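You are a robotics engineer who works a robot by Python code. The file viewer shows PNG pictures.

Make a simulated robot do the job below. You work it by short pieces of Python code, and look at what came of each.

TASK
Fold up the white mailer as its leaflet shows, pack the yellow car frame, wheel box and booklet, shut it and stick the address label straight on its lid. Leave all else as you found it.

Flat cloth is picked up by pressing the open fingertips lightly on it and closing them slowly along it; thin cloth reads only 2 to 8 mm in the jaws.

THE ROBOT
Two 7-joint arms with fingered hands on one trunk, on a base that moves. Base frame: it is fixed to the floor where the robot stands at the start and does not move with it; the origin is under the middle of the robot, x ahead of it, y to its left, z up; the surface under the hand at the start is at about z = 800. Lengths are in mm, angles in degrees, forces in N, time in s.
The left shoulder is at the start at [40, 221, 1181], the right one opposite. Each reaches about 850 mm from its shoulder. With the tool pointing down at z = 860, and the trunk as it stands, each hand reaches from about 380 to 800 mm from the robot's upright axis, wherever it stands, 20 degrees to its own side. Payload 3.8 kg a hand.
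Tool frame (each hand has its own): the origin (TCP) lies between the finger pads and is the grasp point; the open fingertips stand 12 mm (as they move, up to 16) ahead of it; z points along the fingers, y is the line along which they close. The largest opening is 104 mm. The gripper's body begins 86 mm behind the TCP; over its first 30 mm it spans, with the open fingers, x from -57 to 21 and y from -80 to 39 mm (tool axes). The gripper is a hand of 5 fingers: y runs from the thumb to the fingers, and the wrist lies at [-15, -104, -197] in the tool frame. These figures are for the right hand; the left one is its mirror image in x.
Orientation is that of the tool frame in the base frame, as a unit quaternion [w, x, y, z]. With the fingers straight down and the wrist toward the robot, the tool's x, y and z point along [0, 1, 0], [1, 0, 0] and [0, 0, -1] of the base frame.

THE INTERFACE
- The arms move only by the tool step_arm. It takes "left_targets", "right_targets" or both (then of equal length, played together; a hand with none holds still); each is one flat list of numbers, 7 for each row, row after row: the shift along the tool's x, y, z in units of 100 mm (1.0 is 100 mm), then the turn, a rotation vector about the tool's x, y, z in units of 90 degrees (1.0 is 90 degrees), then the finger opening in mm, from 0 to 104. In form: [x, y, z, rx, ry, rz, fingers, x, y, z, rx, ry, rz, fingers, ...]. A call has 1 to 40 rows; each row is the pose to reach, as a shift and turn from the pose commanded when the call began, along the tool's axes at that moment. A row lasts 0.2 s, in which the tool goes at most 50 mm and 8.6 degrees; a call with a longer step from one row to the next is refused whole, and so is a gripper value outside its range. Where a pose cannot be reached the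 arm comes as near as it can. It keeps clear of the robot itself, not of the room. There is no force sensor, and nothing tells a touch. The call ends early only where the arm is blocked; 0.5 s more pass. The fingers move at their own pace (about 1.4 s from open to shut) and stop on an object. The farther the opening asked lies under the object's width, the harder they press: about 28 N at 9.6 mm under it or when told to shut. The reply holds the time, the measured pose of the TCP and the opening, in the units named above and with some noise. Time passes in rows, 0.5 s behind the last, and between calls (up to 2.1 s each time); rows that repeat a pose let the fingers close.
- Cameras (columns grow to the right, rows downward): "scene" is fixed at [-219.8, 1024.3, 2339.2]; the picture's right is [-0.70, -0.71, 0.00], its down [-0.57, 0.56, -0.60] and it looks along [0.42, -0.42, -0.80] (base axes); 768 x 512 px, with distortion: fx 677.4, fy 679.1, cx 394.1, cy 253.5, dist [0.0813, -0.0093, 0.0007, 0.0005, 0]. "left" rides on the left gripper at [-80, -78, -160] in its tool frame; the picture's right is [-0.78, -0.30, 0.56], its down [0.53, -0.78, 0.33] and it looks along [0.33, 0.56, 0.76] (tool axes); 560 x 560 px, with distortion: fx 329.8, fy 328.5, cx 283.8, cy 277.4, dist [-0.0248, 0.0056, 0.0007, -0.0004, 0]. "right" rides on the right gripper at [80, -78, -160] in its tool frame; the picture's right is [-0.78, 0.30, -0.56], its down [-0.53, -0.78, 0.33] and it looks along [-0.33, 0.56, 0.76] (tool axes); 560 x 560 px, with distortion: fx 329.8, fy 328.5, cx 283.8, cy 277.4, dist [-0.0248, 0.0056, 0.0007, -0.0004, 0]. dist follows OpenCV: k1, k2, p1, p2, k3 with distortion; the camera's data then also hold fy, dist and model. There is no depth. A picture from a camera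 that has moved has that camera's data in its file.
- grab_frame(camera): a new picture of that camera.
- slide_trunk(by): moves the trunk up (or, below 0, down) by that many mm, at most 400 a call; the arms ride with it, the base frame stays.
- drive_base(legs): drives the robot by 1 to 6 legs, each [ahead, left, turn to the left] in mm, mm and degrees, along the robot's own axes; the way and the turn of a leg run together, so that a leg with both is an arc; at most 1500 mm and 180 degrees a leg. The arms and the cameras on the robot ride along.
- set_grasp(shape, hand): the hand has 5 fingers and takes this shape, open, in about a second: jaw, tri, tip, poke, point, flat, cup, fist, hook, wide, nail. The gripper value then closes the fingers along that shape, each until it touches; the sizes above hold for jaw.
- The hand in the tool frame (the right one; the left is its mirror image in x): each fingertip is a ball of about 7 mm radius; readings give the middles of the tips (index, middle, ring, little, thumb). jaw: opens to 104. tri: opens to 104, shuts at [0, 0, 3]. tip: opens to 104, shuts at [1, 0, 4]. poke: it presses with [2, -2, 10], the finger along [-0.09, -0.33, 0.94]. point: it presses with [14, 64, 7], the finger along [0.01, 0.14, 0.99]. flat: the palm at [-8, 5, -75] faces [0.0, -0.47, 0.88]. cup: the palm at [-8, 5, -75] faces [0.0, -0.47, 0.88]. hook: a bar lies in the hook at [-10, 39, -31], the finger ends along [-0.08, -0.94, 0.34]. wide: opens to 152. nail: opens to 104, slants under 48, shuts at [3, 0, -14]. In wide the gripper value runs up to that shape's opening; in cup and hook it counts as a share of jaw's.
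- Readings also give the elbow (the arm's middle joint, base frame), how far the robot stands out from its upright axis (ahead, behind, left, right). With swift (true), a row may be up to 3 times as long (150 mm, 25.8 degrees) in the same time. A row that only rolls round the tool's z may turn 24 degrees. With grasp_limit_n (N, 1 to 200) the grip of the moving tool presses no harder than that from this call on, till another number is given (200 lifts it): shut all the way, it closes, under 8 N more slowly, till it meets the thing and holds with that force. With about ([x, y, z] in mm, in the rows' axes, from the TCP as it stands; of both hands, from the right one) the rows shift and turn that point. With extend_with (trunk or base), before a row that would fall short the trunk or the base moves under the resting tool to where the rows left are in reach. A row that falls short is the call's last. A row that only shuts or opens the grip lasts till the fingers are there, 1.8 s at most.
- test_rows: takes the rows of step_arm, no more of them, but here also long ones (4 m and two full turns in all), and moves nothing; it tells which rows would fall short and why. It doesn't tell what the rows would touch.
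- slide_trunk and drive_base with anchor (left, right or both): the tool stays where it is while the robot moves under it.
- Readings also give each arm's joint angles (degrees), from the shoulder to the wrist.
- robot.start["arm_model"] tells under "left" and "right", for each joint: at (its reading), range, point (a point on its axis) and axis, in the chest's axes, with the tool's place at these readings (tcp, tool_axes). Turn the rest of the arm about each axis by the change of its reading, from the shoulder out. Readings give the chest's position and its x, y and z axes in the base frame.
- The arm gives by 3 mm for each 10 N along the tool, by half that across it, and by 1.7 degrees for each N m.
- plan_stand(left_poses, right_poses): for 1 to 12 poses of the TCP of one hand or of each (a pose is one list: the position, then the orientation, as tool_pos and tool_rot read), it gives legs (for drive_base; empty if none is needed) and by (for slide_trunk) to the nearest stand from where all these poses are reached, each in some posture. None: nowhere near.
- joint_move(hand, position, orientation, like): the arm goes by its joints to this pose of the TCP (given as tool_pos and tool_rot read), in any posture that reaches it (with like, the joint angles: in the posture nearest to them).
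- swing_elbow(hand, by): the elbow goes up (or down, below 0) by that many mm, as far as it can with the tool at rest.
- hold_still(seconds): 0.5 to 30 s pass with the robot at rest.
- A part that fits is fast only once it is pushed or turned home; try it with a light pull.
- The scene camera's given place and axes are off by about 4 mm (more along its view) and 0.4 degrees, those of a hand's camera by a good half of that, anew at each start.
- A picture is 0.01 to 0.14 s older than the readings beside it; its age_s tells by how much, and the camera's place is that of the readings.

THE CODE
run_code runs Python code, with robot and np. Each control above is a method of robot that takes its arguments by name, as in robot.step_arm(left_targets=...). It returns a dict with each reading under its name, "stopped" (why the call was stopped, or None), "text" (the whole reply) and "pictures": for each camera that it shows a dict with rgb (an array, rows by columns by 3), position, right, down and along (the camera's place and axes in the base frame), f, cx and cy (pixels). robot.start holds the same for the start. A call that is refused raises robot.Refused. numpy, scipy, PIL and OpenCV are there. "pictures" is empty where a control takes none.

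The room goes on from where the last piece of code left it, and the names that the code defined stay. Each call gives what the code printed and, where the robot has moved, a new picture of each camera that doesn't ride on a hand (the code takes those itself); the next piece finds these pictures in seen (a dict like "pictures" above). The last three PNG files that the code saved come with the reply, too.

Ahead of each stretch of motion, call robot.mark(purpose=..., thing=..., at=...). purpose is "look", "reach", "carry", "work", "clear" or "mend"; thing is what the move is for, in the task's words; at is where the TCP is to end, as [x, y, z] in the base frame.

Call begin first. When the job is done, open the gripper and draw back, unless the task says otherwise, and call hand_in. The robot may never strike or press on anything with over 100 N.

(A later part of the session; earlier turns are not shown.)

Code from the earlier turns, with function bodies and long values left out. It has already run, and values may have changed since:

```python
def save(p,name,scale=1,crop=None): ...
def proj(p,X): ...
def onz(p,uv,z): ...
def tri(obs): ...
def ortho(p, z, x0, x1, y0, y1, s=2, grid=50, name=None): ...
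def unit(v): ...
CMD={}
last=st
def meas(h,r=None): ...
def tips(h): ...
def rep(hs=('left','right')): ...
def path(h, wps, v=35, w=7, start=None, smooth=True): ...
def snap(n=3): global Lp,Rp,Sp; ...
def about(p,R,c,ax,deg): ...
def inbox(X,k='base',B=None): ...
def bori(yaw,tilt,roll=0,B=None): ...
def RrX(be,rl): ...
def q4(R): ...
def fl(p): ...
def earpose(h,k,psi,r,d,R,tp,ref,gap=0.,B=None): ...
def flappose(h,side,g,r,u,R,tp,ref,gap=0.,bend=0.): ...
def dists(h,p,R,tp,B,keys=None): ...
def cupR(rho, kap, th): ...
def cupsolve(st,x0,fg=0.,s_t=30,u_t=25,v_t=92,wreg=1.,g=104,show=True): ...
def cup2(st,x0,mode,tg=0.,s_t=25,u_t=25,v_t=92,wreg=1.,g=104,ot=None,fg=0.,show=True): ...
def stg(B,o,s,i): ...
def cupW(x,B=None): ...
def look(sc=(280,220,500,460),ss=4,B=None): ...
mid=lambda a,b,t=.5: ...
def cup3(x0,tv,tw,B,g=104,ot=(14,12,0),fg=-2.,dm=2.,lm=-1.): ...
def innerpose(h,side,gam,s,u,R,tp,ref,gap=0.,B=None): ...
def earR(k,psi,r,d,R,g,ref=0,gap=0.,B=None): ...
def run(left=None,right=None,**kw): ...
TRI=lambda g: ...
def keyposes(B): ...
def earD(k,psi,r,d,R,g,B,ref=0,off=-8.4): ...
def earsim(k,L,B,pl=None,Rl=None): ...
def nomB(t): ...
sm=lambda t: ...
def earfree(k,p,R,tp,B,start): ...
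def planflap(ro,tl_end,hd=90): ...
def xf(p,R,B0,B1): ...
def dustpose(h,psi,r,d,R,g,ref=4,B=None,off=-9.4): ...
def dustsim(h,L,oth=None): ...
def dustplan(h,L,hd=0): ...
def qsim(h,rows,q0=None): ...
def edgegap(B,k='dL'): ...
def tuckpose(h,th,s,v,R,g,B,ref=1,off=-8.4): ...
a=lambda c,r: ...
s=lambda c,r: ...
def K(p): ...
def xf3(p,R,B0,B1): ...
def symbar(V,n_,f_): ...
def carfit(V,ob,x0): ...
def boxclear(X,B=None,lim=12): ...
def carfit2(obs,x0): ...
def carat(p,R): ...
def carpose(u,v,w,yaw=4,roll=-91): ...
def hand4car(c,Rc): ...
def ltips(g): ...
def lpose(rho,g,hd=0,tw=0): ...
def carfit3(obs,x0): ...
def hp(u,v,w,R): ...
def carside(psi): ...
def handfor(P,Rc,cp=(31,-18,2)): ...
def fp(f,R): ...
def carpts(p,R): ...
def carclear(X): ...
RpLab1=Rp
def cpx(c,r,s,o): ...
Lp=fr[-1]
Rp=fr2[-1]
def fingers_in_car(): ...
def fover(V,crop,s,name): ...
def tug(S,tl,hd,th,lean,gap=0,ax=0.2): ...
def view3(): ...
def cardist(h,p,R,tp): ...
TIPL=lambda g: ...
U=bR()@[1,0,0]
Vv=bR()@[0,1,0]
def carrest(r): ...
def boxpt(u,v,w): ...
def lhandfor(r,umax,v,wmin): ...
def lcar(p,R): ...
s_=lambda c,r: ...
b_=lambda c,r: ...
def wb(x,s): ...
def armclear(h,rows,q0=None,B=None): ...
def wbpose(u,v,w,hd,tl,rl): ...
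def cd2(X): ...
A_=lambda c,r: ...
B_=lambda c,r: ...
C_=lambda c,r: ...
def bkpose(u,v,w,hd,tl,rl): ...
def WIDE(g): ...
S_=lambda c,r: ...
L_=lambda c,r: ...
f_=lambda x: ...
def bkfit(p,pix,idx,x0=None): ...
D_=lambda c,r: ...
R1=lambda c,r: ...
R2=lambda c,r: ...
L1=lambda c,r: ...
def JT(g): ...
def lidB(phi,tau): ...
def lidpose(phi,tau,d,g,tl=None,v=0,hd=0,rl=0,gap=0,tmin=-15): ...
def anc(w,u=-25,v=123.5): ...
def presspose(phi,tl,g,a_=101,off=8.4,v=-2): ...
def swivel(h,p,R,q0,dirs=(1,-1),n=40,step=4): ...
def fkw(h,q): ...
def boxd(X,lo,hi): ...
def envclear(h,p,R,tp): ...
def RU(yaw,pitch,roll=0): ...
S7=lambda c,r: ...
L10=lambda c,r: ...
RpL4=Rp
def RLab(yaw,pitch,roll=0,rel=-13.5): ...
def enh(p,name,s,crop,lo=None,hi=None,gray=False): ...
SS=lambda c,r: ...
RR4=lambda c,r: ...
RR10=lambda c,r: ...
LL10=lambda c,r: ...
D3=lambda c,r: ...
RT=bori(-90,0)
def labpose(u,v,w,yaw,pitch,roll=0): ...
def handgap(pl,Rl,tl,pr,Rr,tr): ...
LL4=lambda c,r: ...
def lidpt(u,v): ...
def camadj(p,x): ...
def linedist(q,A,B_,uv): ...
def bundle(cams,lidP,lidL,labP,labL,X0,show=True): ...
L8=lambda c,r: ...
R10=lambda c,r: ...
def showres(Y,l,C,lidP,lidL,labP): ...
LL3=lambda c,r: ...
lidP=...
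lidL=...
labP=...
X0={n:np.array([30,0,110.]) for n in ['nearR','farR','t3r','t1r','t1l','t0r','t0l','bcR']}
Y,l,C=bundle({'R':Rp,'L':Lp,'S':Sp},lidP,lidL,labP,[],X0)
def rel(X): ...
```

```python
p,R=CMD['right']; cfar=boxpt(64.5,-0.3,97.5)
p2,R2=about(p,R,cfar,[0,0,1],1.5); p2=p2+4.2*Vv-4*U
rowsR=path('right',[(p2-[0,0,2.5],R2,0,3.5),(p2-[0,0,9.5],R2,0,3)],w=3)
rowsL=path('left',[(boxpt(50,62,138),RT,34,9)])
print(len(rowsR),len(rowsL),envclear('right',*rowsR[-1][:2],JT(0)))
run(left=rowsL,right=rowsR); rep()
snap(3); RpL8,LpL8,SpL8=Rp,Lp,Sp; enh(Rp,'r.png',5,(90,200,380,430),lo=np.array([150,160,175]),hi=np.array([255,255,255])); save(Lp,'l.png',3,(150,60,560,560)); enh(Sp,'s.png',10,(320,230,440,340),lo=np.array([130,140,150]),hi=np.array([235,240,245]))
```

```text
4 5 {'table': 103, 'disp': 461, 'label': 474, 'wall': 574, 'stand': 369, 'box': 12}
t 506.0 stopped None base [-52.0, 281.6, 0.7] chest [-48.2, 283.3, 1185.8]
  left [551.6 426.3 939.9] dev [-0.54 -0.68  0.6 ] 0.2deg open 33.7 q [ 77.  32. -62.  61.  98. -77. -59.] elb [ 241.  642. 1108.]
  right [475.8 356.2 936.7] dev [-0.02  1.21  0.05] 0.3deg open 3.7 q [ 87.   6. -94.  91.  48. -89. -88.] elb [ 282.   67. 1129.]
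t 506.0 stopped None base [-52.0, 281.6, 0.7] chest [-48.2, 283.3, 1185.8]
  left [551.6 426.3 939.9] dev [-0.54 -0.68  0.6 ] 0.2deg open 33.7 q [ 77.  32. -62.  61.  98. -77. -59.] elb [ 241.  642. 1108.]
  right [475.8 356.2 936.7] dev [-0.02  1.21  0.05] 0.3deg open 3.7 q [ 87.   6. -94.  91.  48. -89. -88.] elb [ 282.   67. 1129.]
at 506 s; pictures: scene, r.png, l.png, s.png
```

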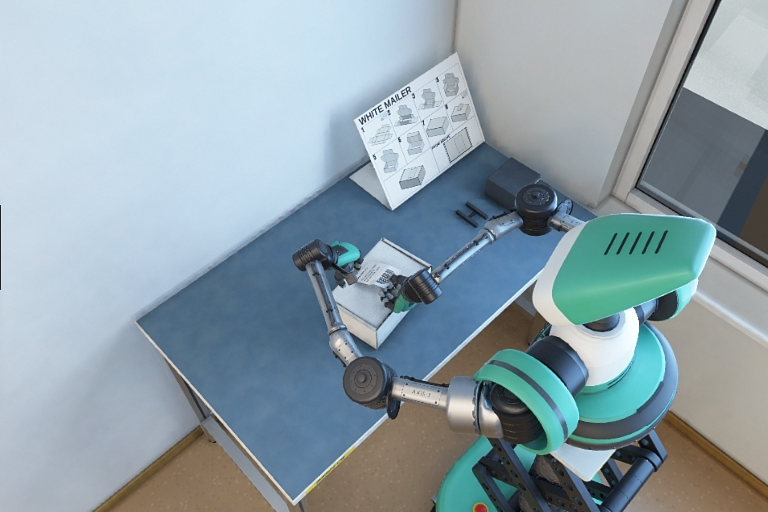

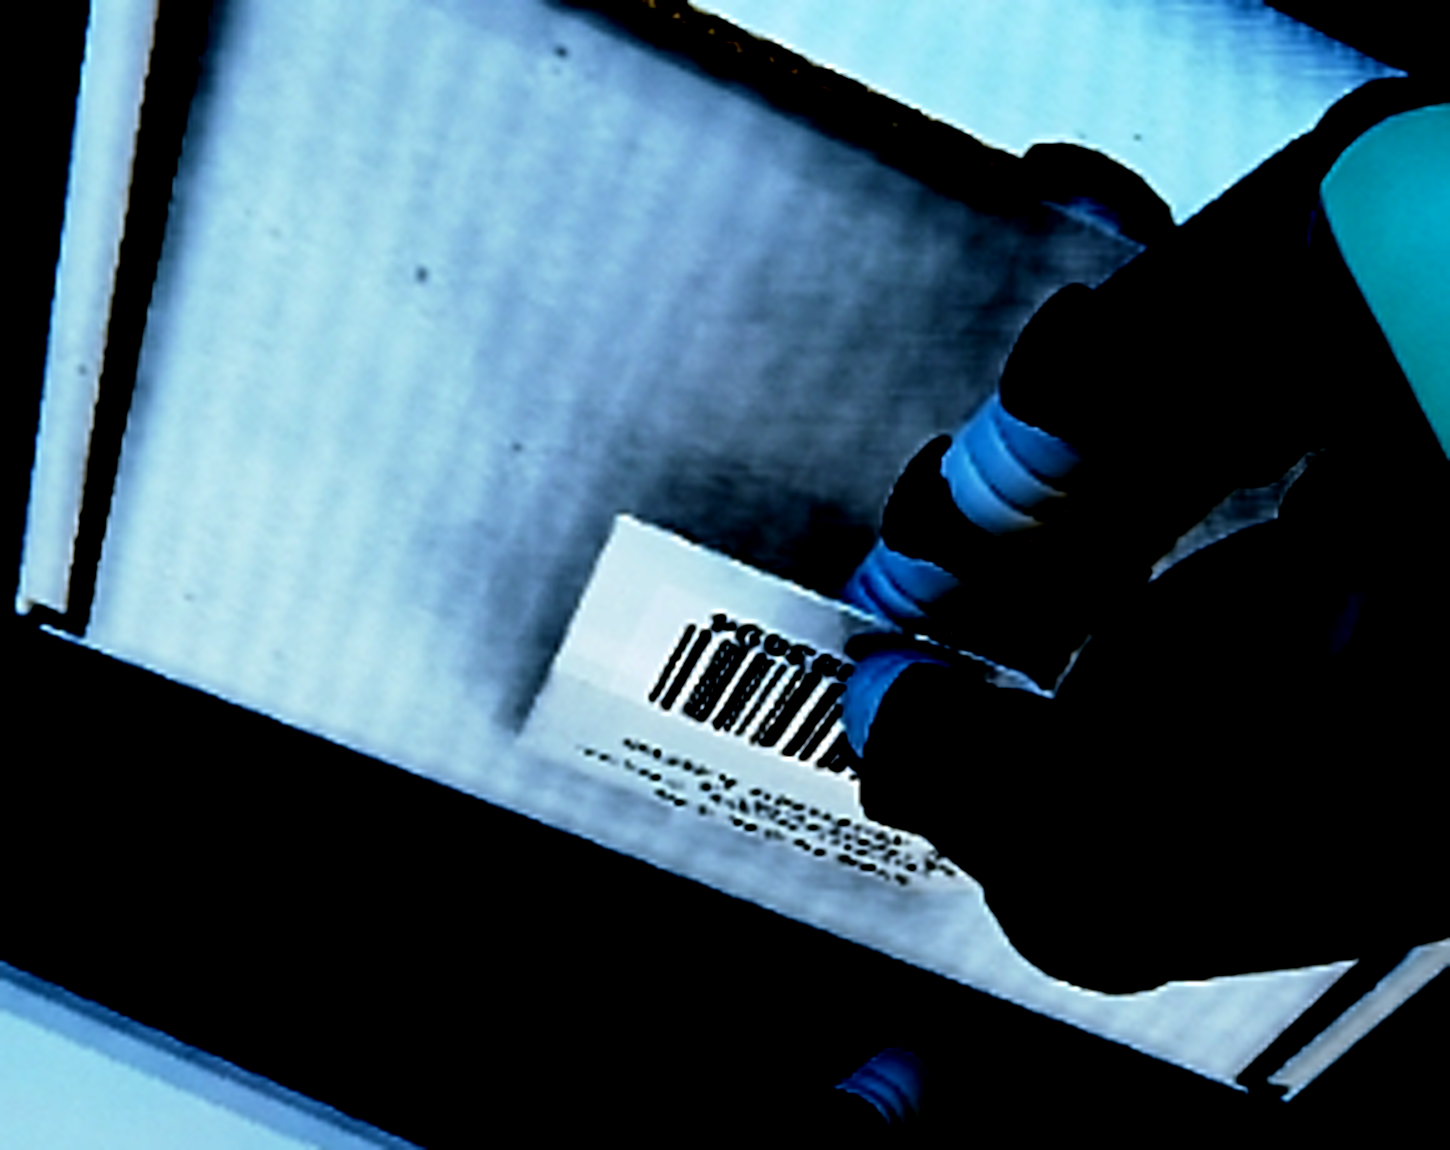

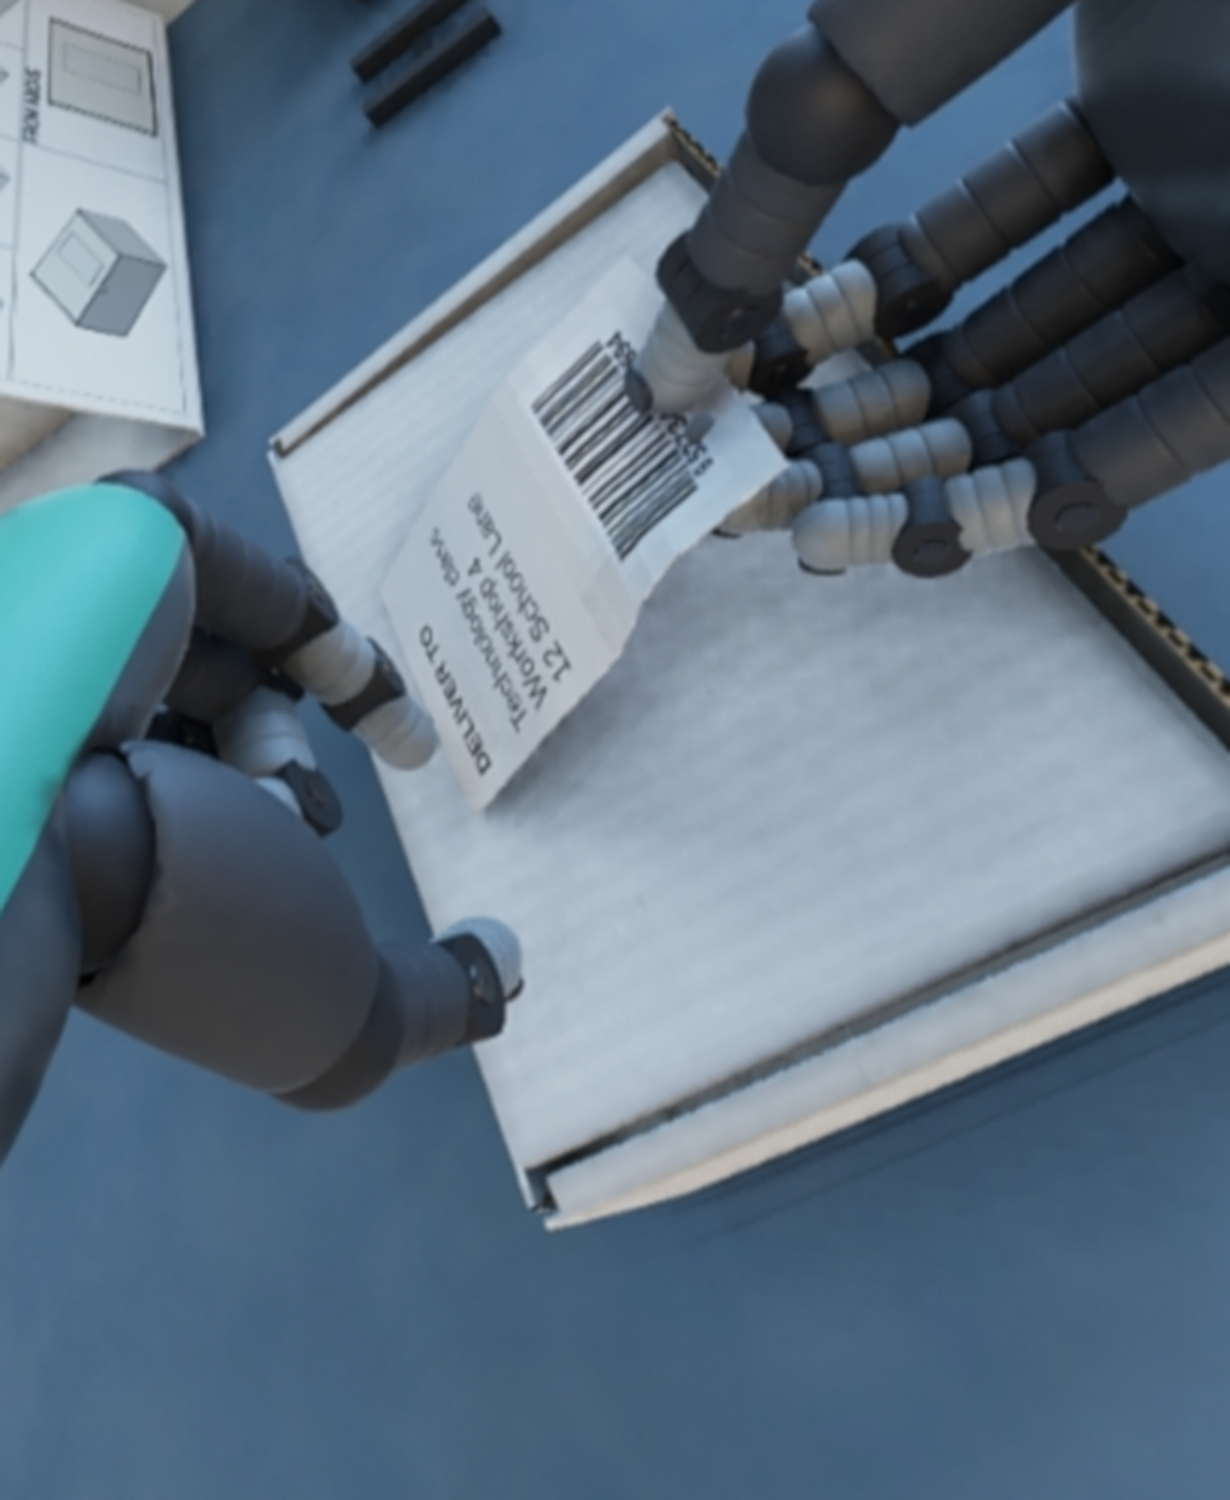

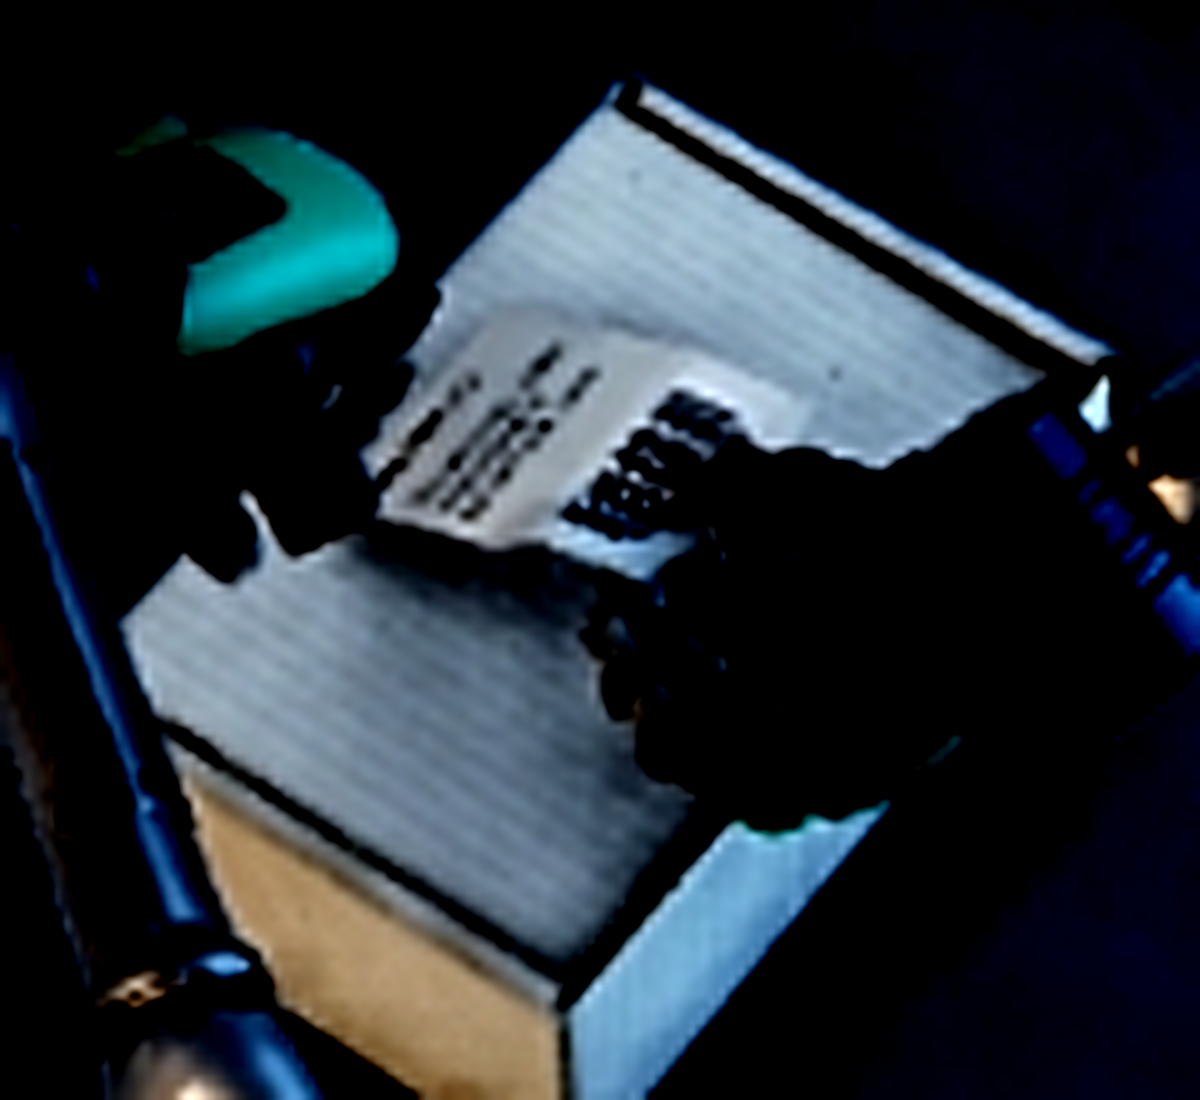

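```python
z_=801.3+89.2
P_=[inbox(x) for x in onz(Lp,[LL3(275,462),LL3(525,1174),LL3(380,590),LL3(482,812)],z_)]
e=unit(P_[1][:2]-P_[0][:2]);n=np.array([e[1],-e[0]]);m=(P_[0][:2]+P_[1][:2])/2
print(np.round(P_,1)); print([(round((x[:2]-m)@n,1),round((x[:2]-m)@e,1)) for x in P_])
R5=lambda c,r: cpx(c,r,5,(90,200))
P_=[inbox(x) for x in onz(Rp,[R5(85,642),R5(1232,1088),R5(518,742),R5(930,895)],z_)]
e=unit(P_[1][:2]-P_[0][:2]);n=np.array([e[1],-e[0]]);m=(P_[0][:2]+P_[1][:2])/2
print(np.round(P_,1)); print([(round((x[:2]-m)@n,1),round((x[:2]-m)@e,1)) for x in P_])
for k,o in {'nearR':[(Rp,R5(622,512)),(Lp,LL3(628,257))],'bcR':[(Rp,R5(652,700)),(Lp,LL3(533,405))],'farR':[(Rp,R5(518,742)),(Lp,LL3(380,590))],'BR':[(Rp,R5(85,642)),(Lp,LL3(275,462))],'BL':[(Rp,R5(1232,1088)),(Lp,LL3(525,1174))]}.items():
    X,e=tri(o);print(k,inbox(X).round(1),e)
print(last['left_fingertips'])
enh(Lp,'l.png',7,(230,190,350,350),lo=np.array([120,125,130]),hi=np.array([215,220,225]))
```

```text
[[  79.6 -111.1   89.2]
 [  78.1  116.9   89.2]
 [  60.5  -37.5   89.2]
 [  56.6   39.9   89.2]]
[(np.float64(0.0), np.float64(-114.0)), (np.float64(-0.0), np.float64(114.0)), (np.float64(-18.6), np.float64(-40.3)), (np.float64(-22.1), np.float64(37.1))]
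[[  88.9 -110.3   89.2]
 [  88.   120.8   89.2]
 [  69.3  -34.8   89.2]
 [  66.2   44.2   89.2]]
[(np.float64(0.0), np.float64(-115.6)), (np.float64(-0.0), np.float64(115.6)), (np.float64(-19.3), np.float64(-40.0)), (np.float64(-22.1), np.float64(39.0))]
nearR [-43.1 -35.1 136.5] [1.8, 1.8]
bcR [ -8.5 -21.5 131.3] [1.7, 1.7]
farR [ 59.1 -34.1  95.1] [1.5, 1.5]
BR [  78.  -106.7   94.8] [1.7, 1.7]
BL [ 76.8 116.2  95.1] [2.0, 2.0]
[[0.2, 23.6, 4.5], [8.6, -3.5, -47.2], [25.3, -7.4, -54.8], [35.6, -7.6, -62.1], [0.1, -24.7, 2.5]]
at 506 s; pictures: l.png
```

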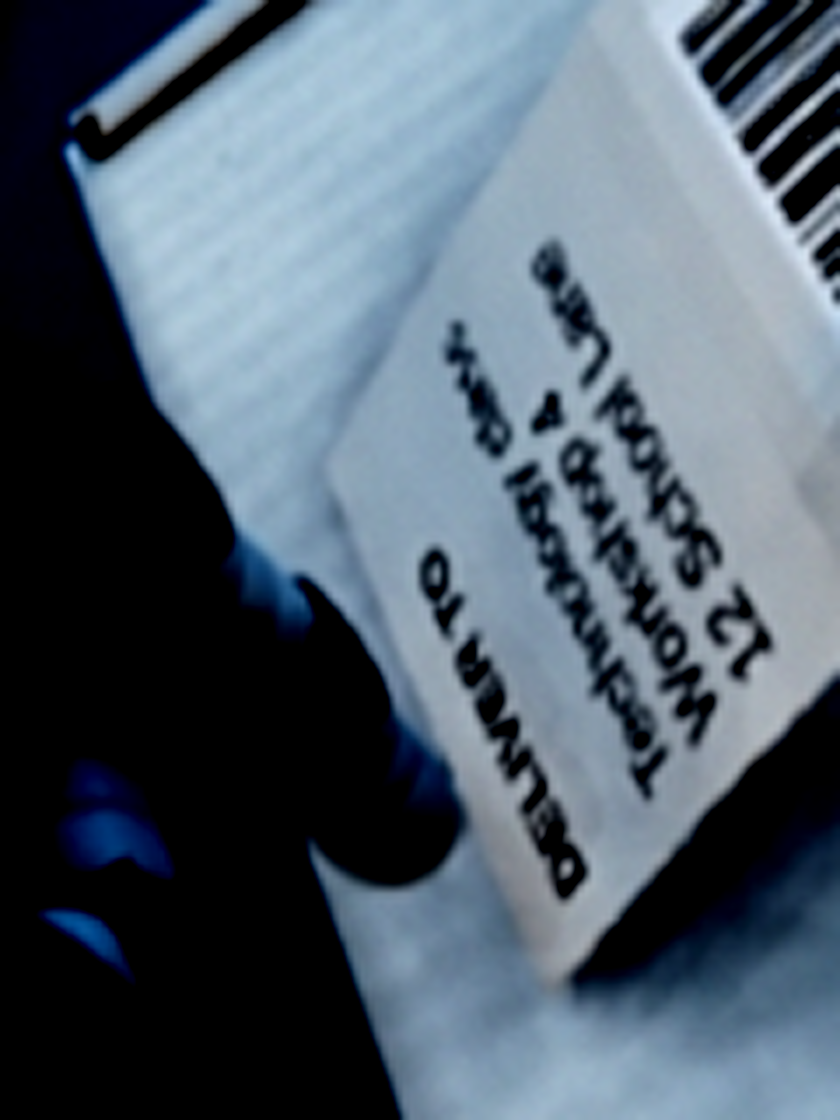

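```python
L7=lambda c,r: cpx(c,r,7,(230,190))
lidP=[('R',(1,-1),R5(85,642)),('R',(1,1),R5(1232,1088)),('L',(1,-1),L7(85,170)),('L',(1,1),LL3(525,1174)),('L',(-1,-1),LL3(678,160)),('S',(1,-1),SS(605,107)),('S',(-1,1),SS(556,975))]
lidL=[('L',(1,-1),(1,1),L7(402,1118)),('L',(1,1),(-1,1),LL3(1228,848)),('L',(-1,-1),(-1,1),LL3(1228,742)),('L',(-1,-1),(-1,1),LL3(1050,555)),('S',(1,1),(-1,1),SS(200,733)),('R',(-1,-1),(-1,1),R5(1140,247))]
labP=[('R','nearR',R5(622,512)),('L','nearR',LL3(628,257)),('S','nearR',SS(818,405)),('R','farR',R5(518,742)),('L','farR',L7(326,462)),('S','farR',SS(508,303)),
('R','t0r',R5(662,795)),('L','t0r',L7(432,565)),('S','t0r',SS(472,380)),('R','t0l',R5(903,880)),('L','t0l',L7(574,890)),('R','t1r',R5(585,750)),('L','t1r',L7(452,328)),('R','t1l',R5(950,872)),('L','t1l',L7(642,785)),('R','bcR',R5(652,700)),('L','bcR',LL3(533,405)),('R','t3r',R5(628,743)),('L','t3r',L7(545,250))]
X0={n:np.array([30,0,110.]) for n in ['nearR','farR','t1r','t1l','t0r','t0l','bcR','t3r']}
Y,l,C=bundle({'R':Rp,'L':Lp,'S':Sp},lidP,lidL,labP,[],X0)
print('farL',rel(onz(C['L'],[L7(552,990)],801.3+89.3)[0]))
```

```text
lid [  1.8   3.3   0.4 154.2 224.5   6.2] maxres 2.14
nearR rel. lid centre [-45.3 -39.5 132.4]
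farR rel. lid centre [ 57.2 -39.3  91. ]
t1r rel. lid centre [ 30.  -29.6 107.9]
t1l rel. lid centre [ 32.2  30.9 103.9]
t0r rel. lid centre [ 48.1 -13.7  96.2]
t0l rel. lid centre [48.1 30.2 94.4]
bcR rel. lid centre [-10.2 -26.  126.9]
t3r rel. lid centre [ 15.1 -24.9 115. ]
farL [56.4 36.4 89.3]
at 506 s; pictures: none, as the robot has not moved
```

```python
RT=bori(-90,2)
robot.mark(purpose='work',thing='address label',at=list(boxpt(49.5,2,96)))
rowsL=path('left',[(boxpt(50,12,122),RT,34,25),(boxpt(49.5,2,110),RT,34,12),(boxpt(49.5,2,95),RT,34,5)])
rowsL+=[rowsL[-1]]
run(left=rowsL); rep(); print([inbox(x).round(1) for x in tips('left')[[0,4]]],last['left_fingertips'])
snap(2); save(Rp,'r.png',5,(90,200,380,430)); save(Lp,'l.png',3,(150,60,560,560)); save(Sp,'s.png',8,(315,215,455,355))
```

```text
t 508.0 stopped None base [-52.0, 281.7, 0.7] chest [-48.5, 283.2, 1185.5]
  left [561.1 367.7 901.8] dev [-0.07  0.03  5.5 ] 0.3deg open 34.5 q [ 75.  24. -64.  56.  97. -71. -59.] elb [ 250.  601. 1094.]
  right [476.5 356.4 935.4] dev [ 0.68  1.41 -1.25] 0.2deg open 3.7 q [ 87.   5. -94.  91.  48. -89. -88.] elb [ 281.   64. 1132.]
t 508.0 stopped None base [-52.0, 281.7, 0.7] chest [-48.5, 283.2, 1185.5]
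  left [561.1 367.7 901.8] dev [-0.07  0.03  5.5 ] 0.3deg open 34.5 q [ 75.  24. -64.  56.  97. -71. -59.] elb [ 250.  601. 1094.]
  right [476.5 356.4 935.4] dev [ 0.68  1.41 -1.25] 0.2deg open 3.7 q [ 87.   5. -94.  91.  48. -89. -88.] elb [ 281.   64. 1132.]
[array([ 49.7, -21.7,  96.7]), array([48.4, 25.9, 96.7])] [[0.2, 23.6, 4.5], [8.6, -3.5, -47.2], [25.3, -7.4, -54.8], [35.6, -7.6, -62.1], [-1.0, -24.0, 3.1]]
at 508 s; pictures: scene, r.png, l.png, s.png
```

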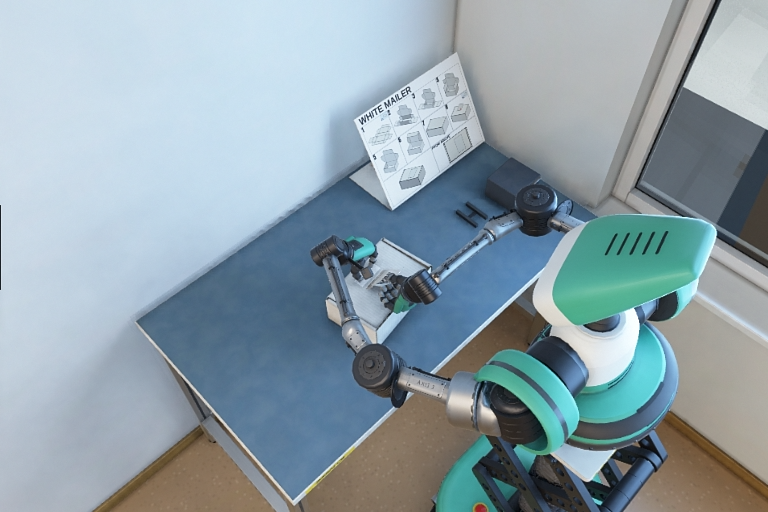

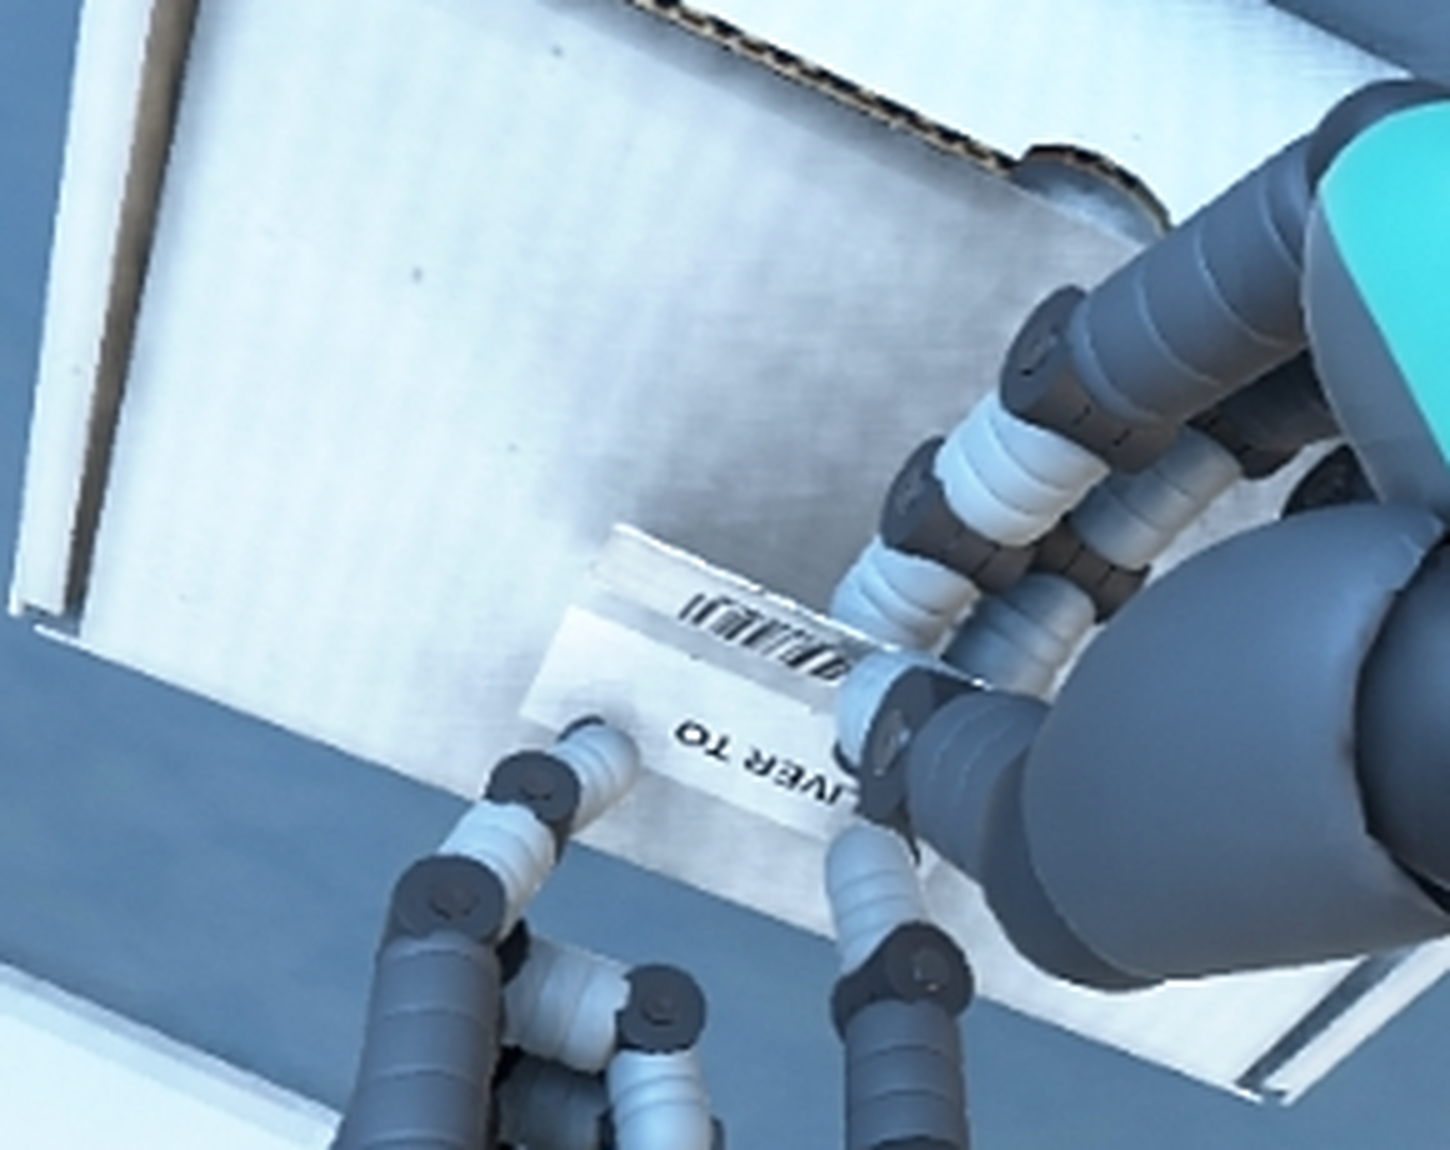

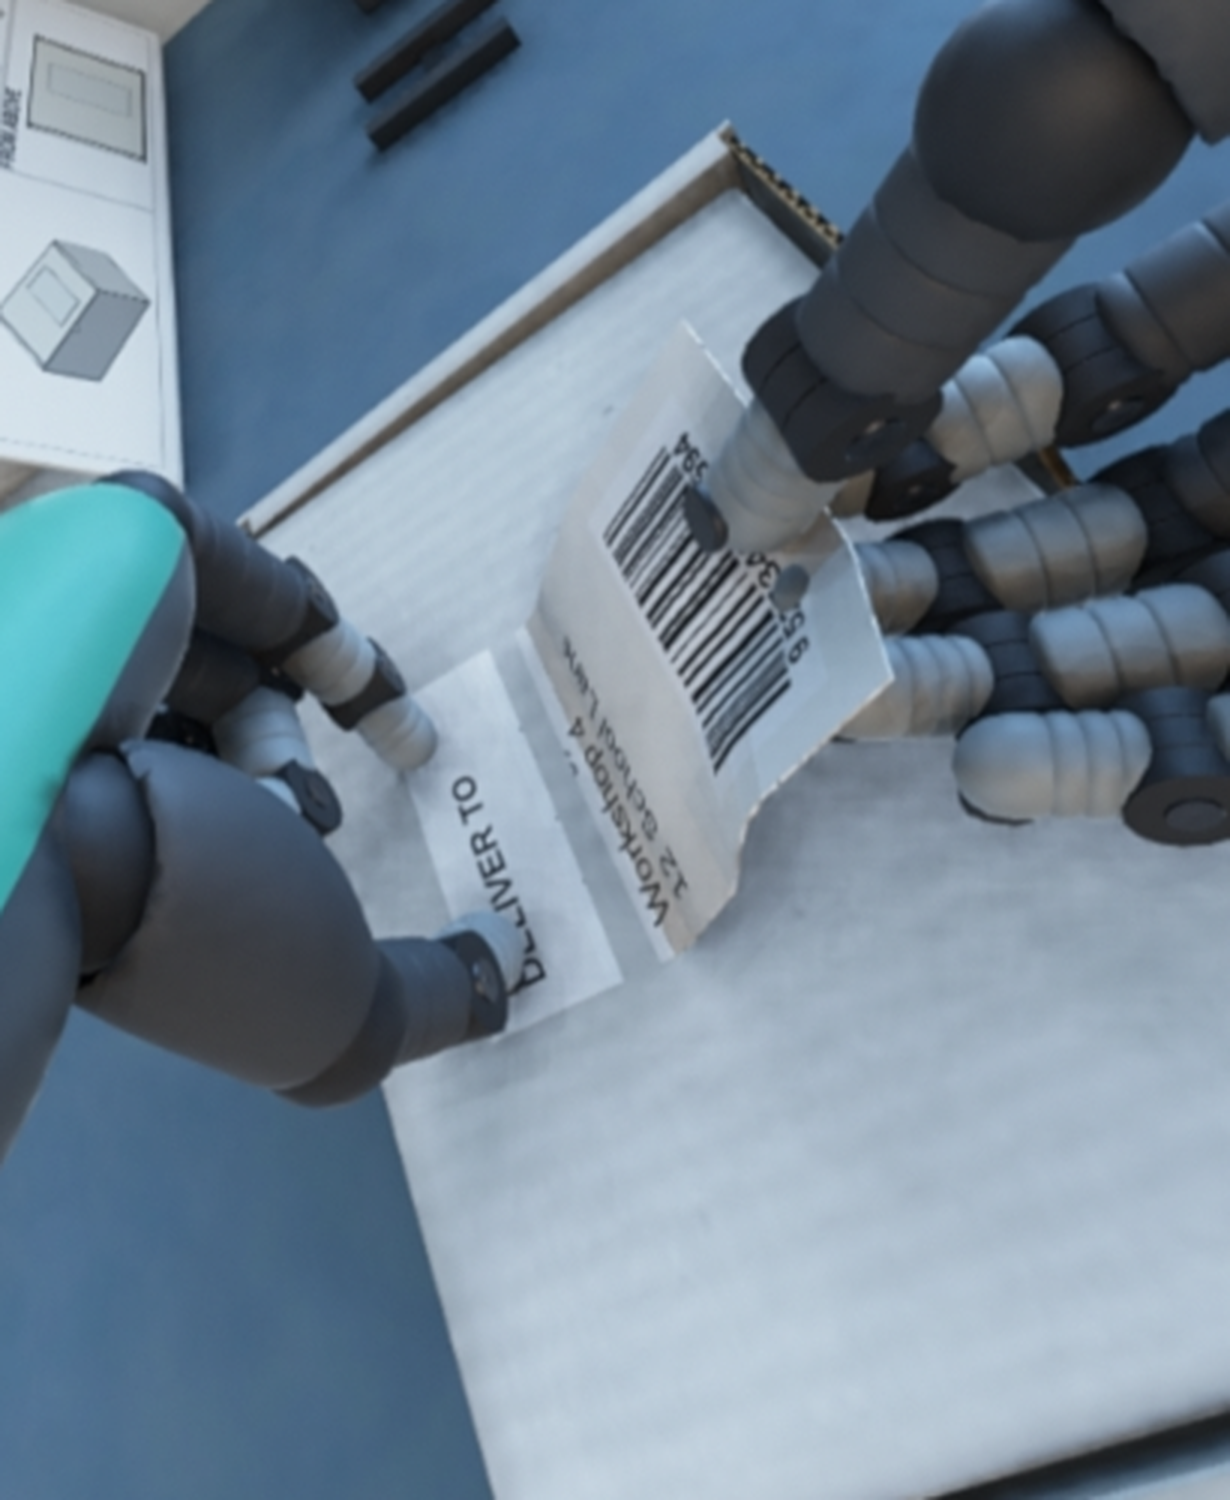

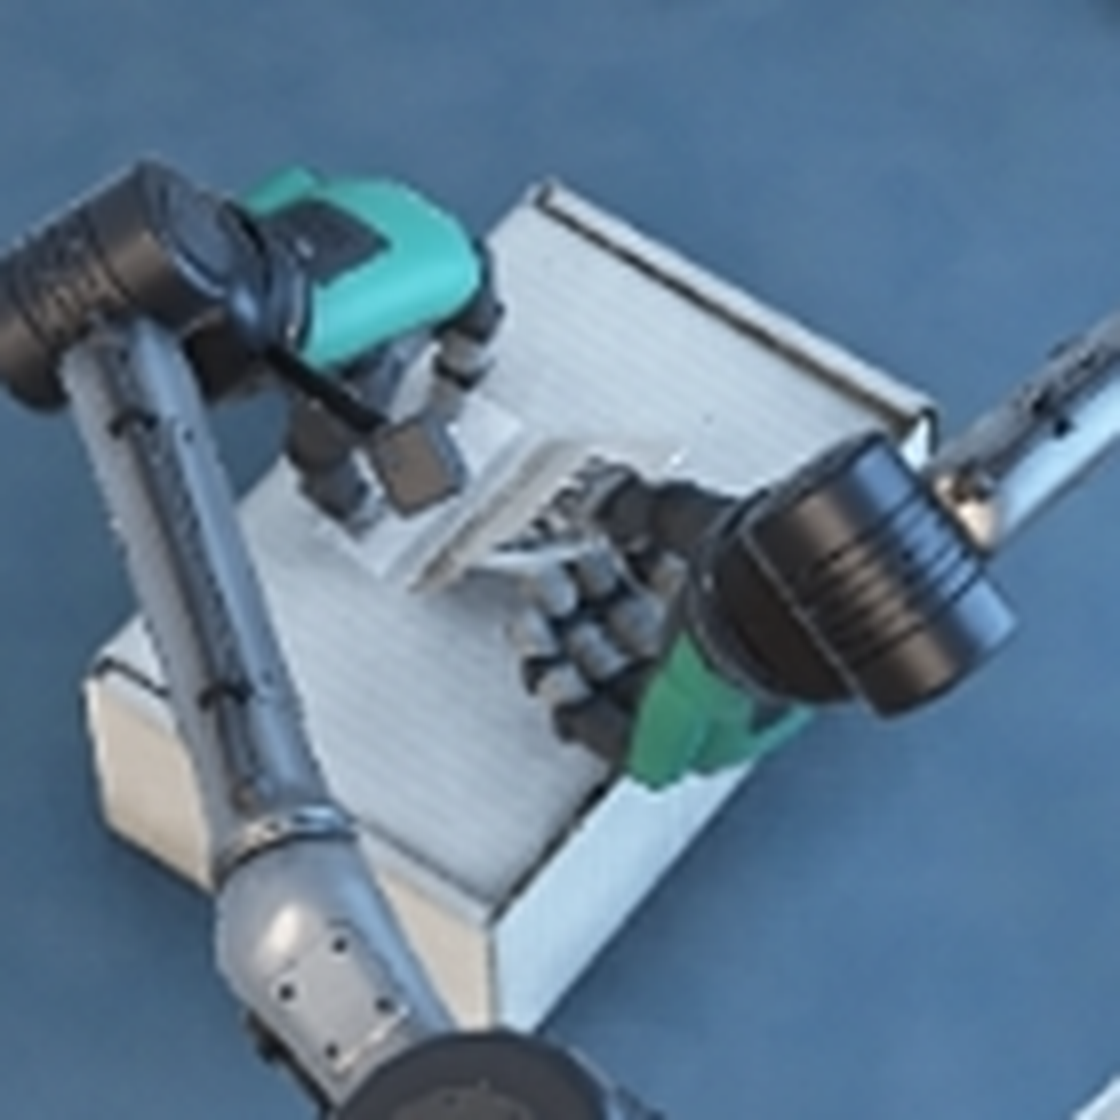

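```python
robot.mark(purpose='clear',thing='address label',at=list(boxpt(-135,0,140)))
p,R=CMD['right']
rowsR=[(p,R,14),(p,R,16)]+path('right',[(p-14*U-[0,0,2],R,16,7),(p-45*U,R,16,14)])
print([envclear('right',a_,b_,JT(16))['box'] for a_,b_,g in rowsR])
run(right=rowsR); rep(); print(last['right_fingertips'])
snap(2); save(Rp,'r.png',5,(90,200,380,430)); save(Lp,'l.png',3,(150,60,560,560)); save(Sp,'s.png',8,(315,215,455,355))
```

```text
[7, 7, 6, 6, 8, 10, 15]
t 511.3 stopped None base [-52.0, 281.7, 0.7] chest [-50.3, 283.2, 1184.9]
  left [559.6 368.3 903. ] dev [-1.57  0.63  6.7 ] 0.3deg open 34.8 q [ 75.  24. -64.  56.  97. -71. -59.] elb [ 250.  601. 1094.]
  right [433.3 348.5 936.3] dev [ 1.91  0.65 -0.35] 0.2deg open 17.0 q [ 86.   8. -95. 101.  47. -94. -82.] elb [ 281.   55. 1128.]
t 511.3 stopped None base [-52.0, 281.7, 0.7] chest [-50.3, 283.2, 1184.9]
  left [559.6 368.3 903. ] dev [-1.57  0.63  6.7 ] 0.3deg open 34.8 q [ 75.  24. -64.  56.  97. -71. -59.] elb [ 250.  601. 1094.]
  right [433.3 348.5 936.3] dev [ 1.91  0.65 -0.35] 0.2deg open 17.0 q [ 86.   8. -95. 101.  47. -94. -82.] elb [ 281.   55. 1128.]
[[6.0, 14.8, 4.0], [-10.5, 14.3, 3.7], [-28.3, 15.9, -0.4], [-42.9, 17.1, -11.1], [-0.2, -16.2, 2.8]]
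at 511 s; pictures: scene, r.png, l.png, s.png
```

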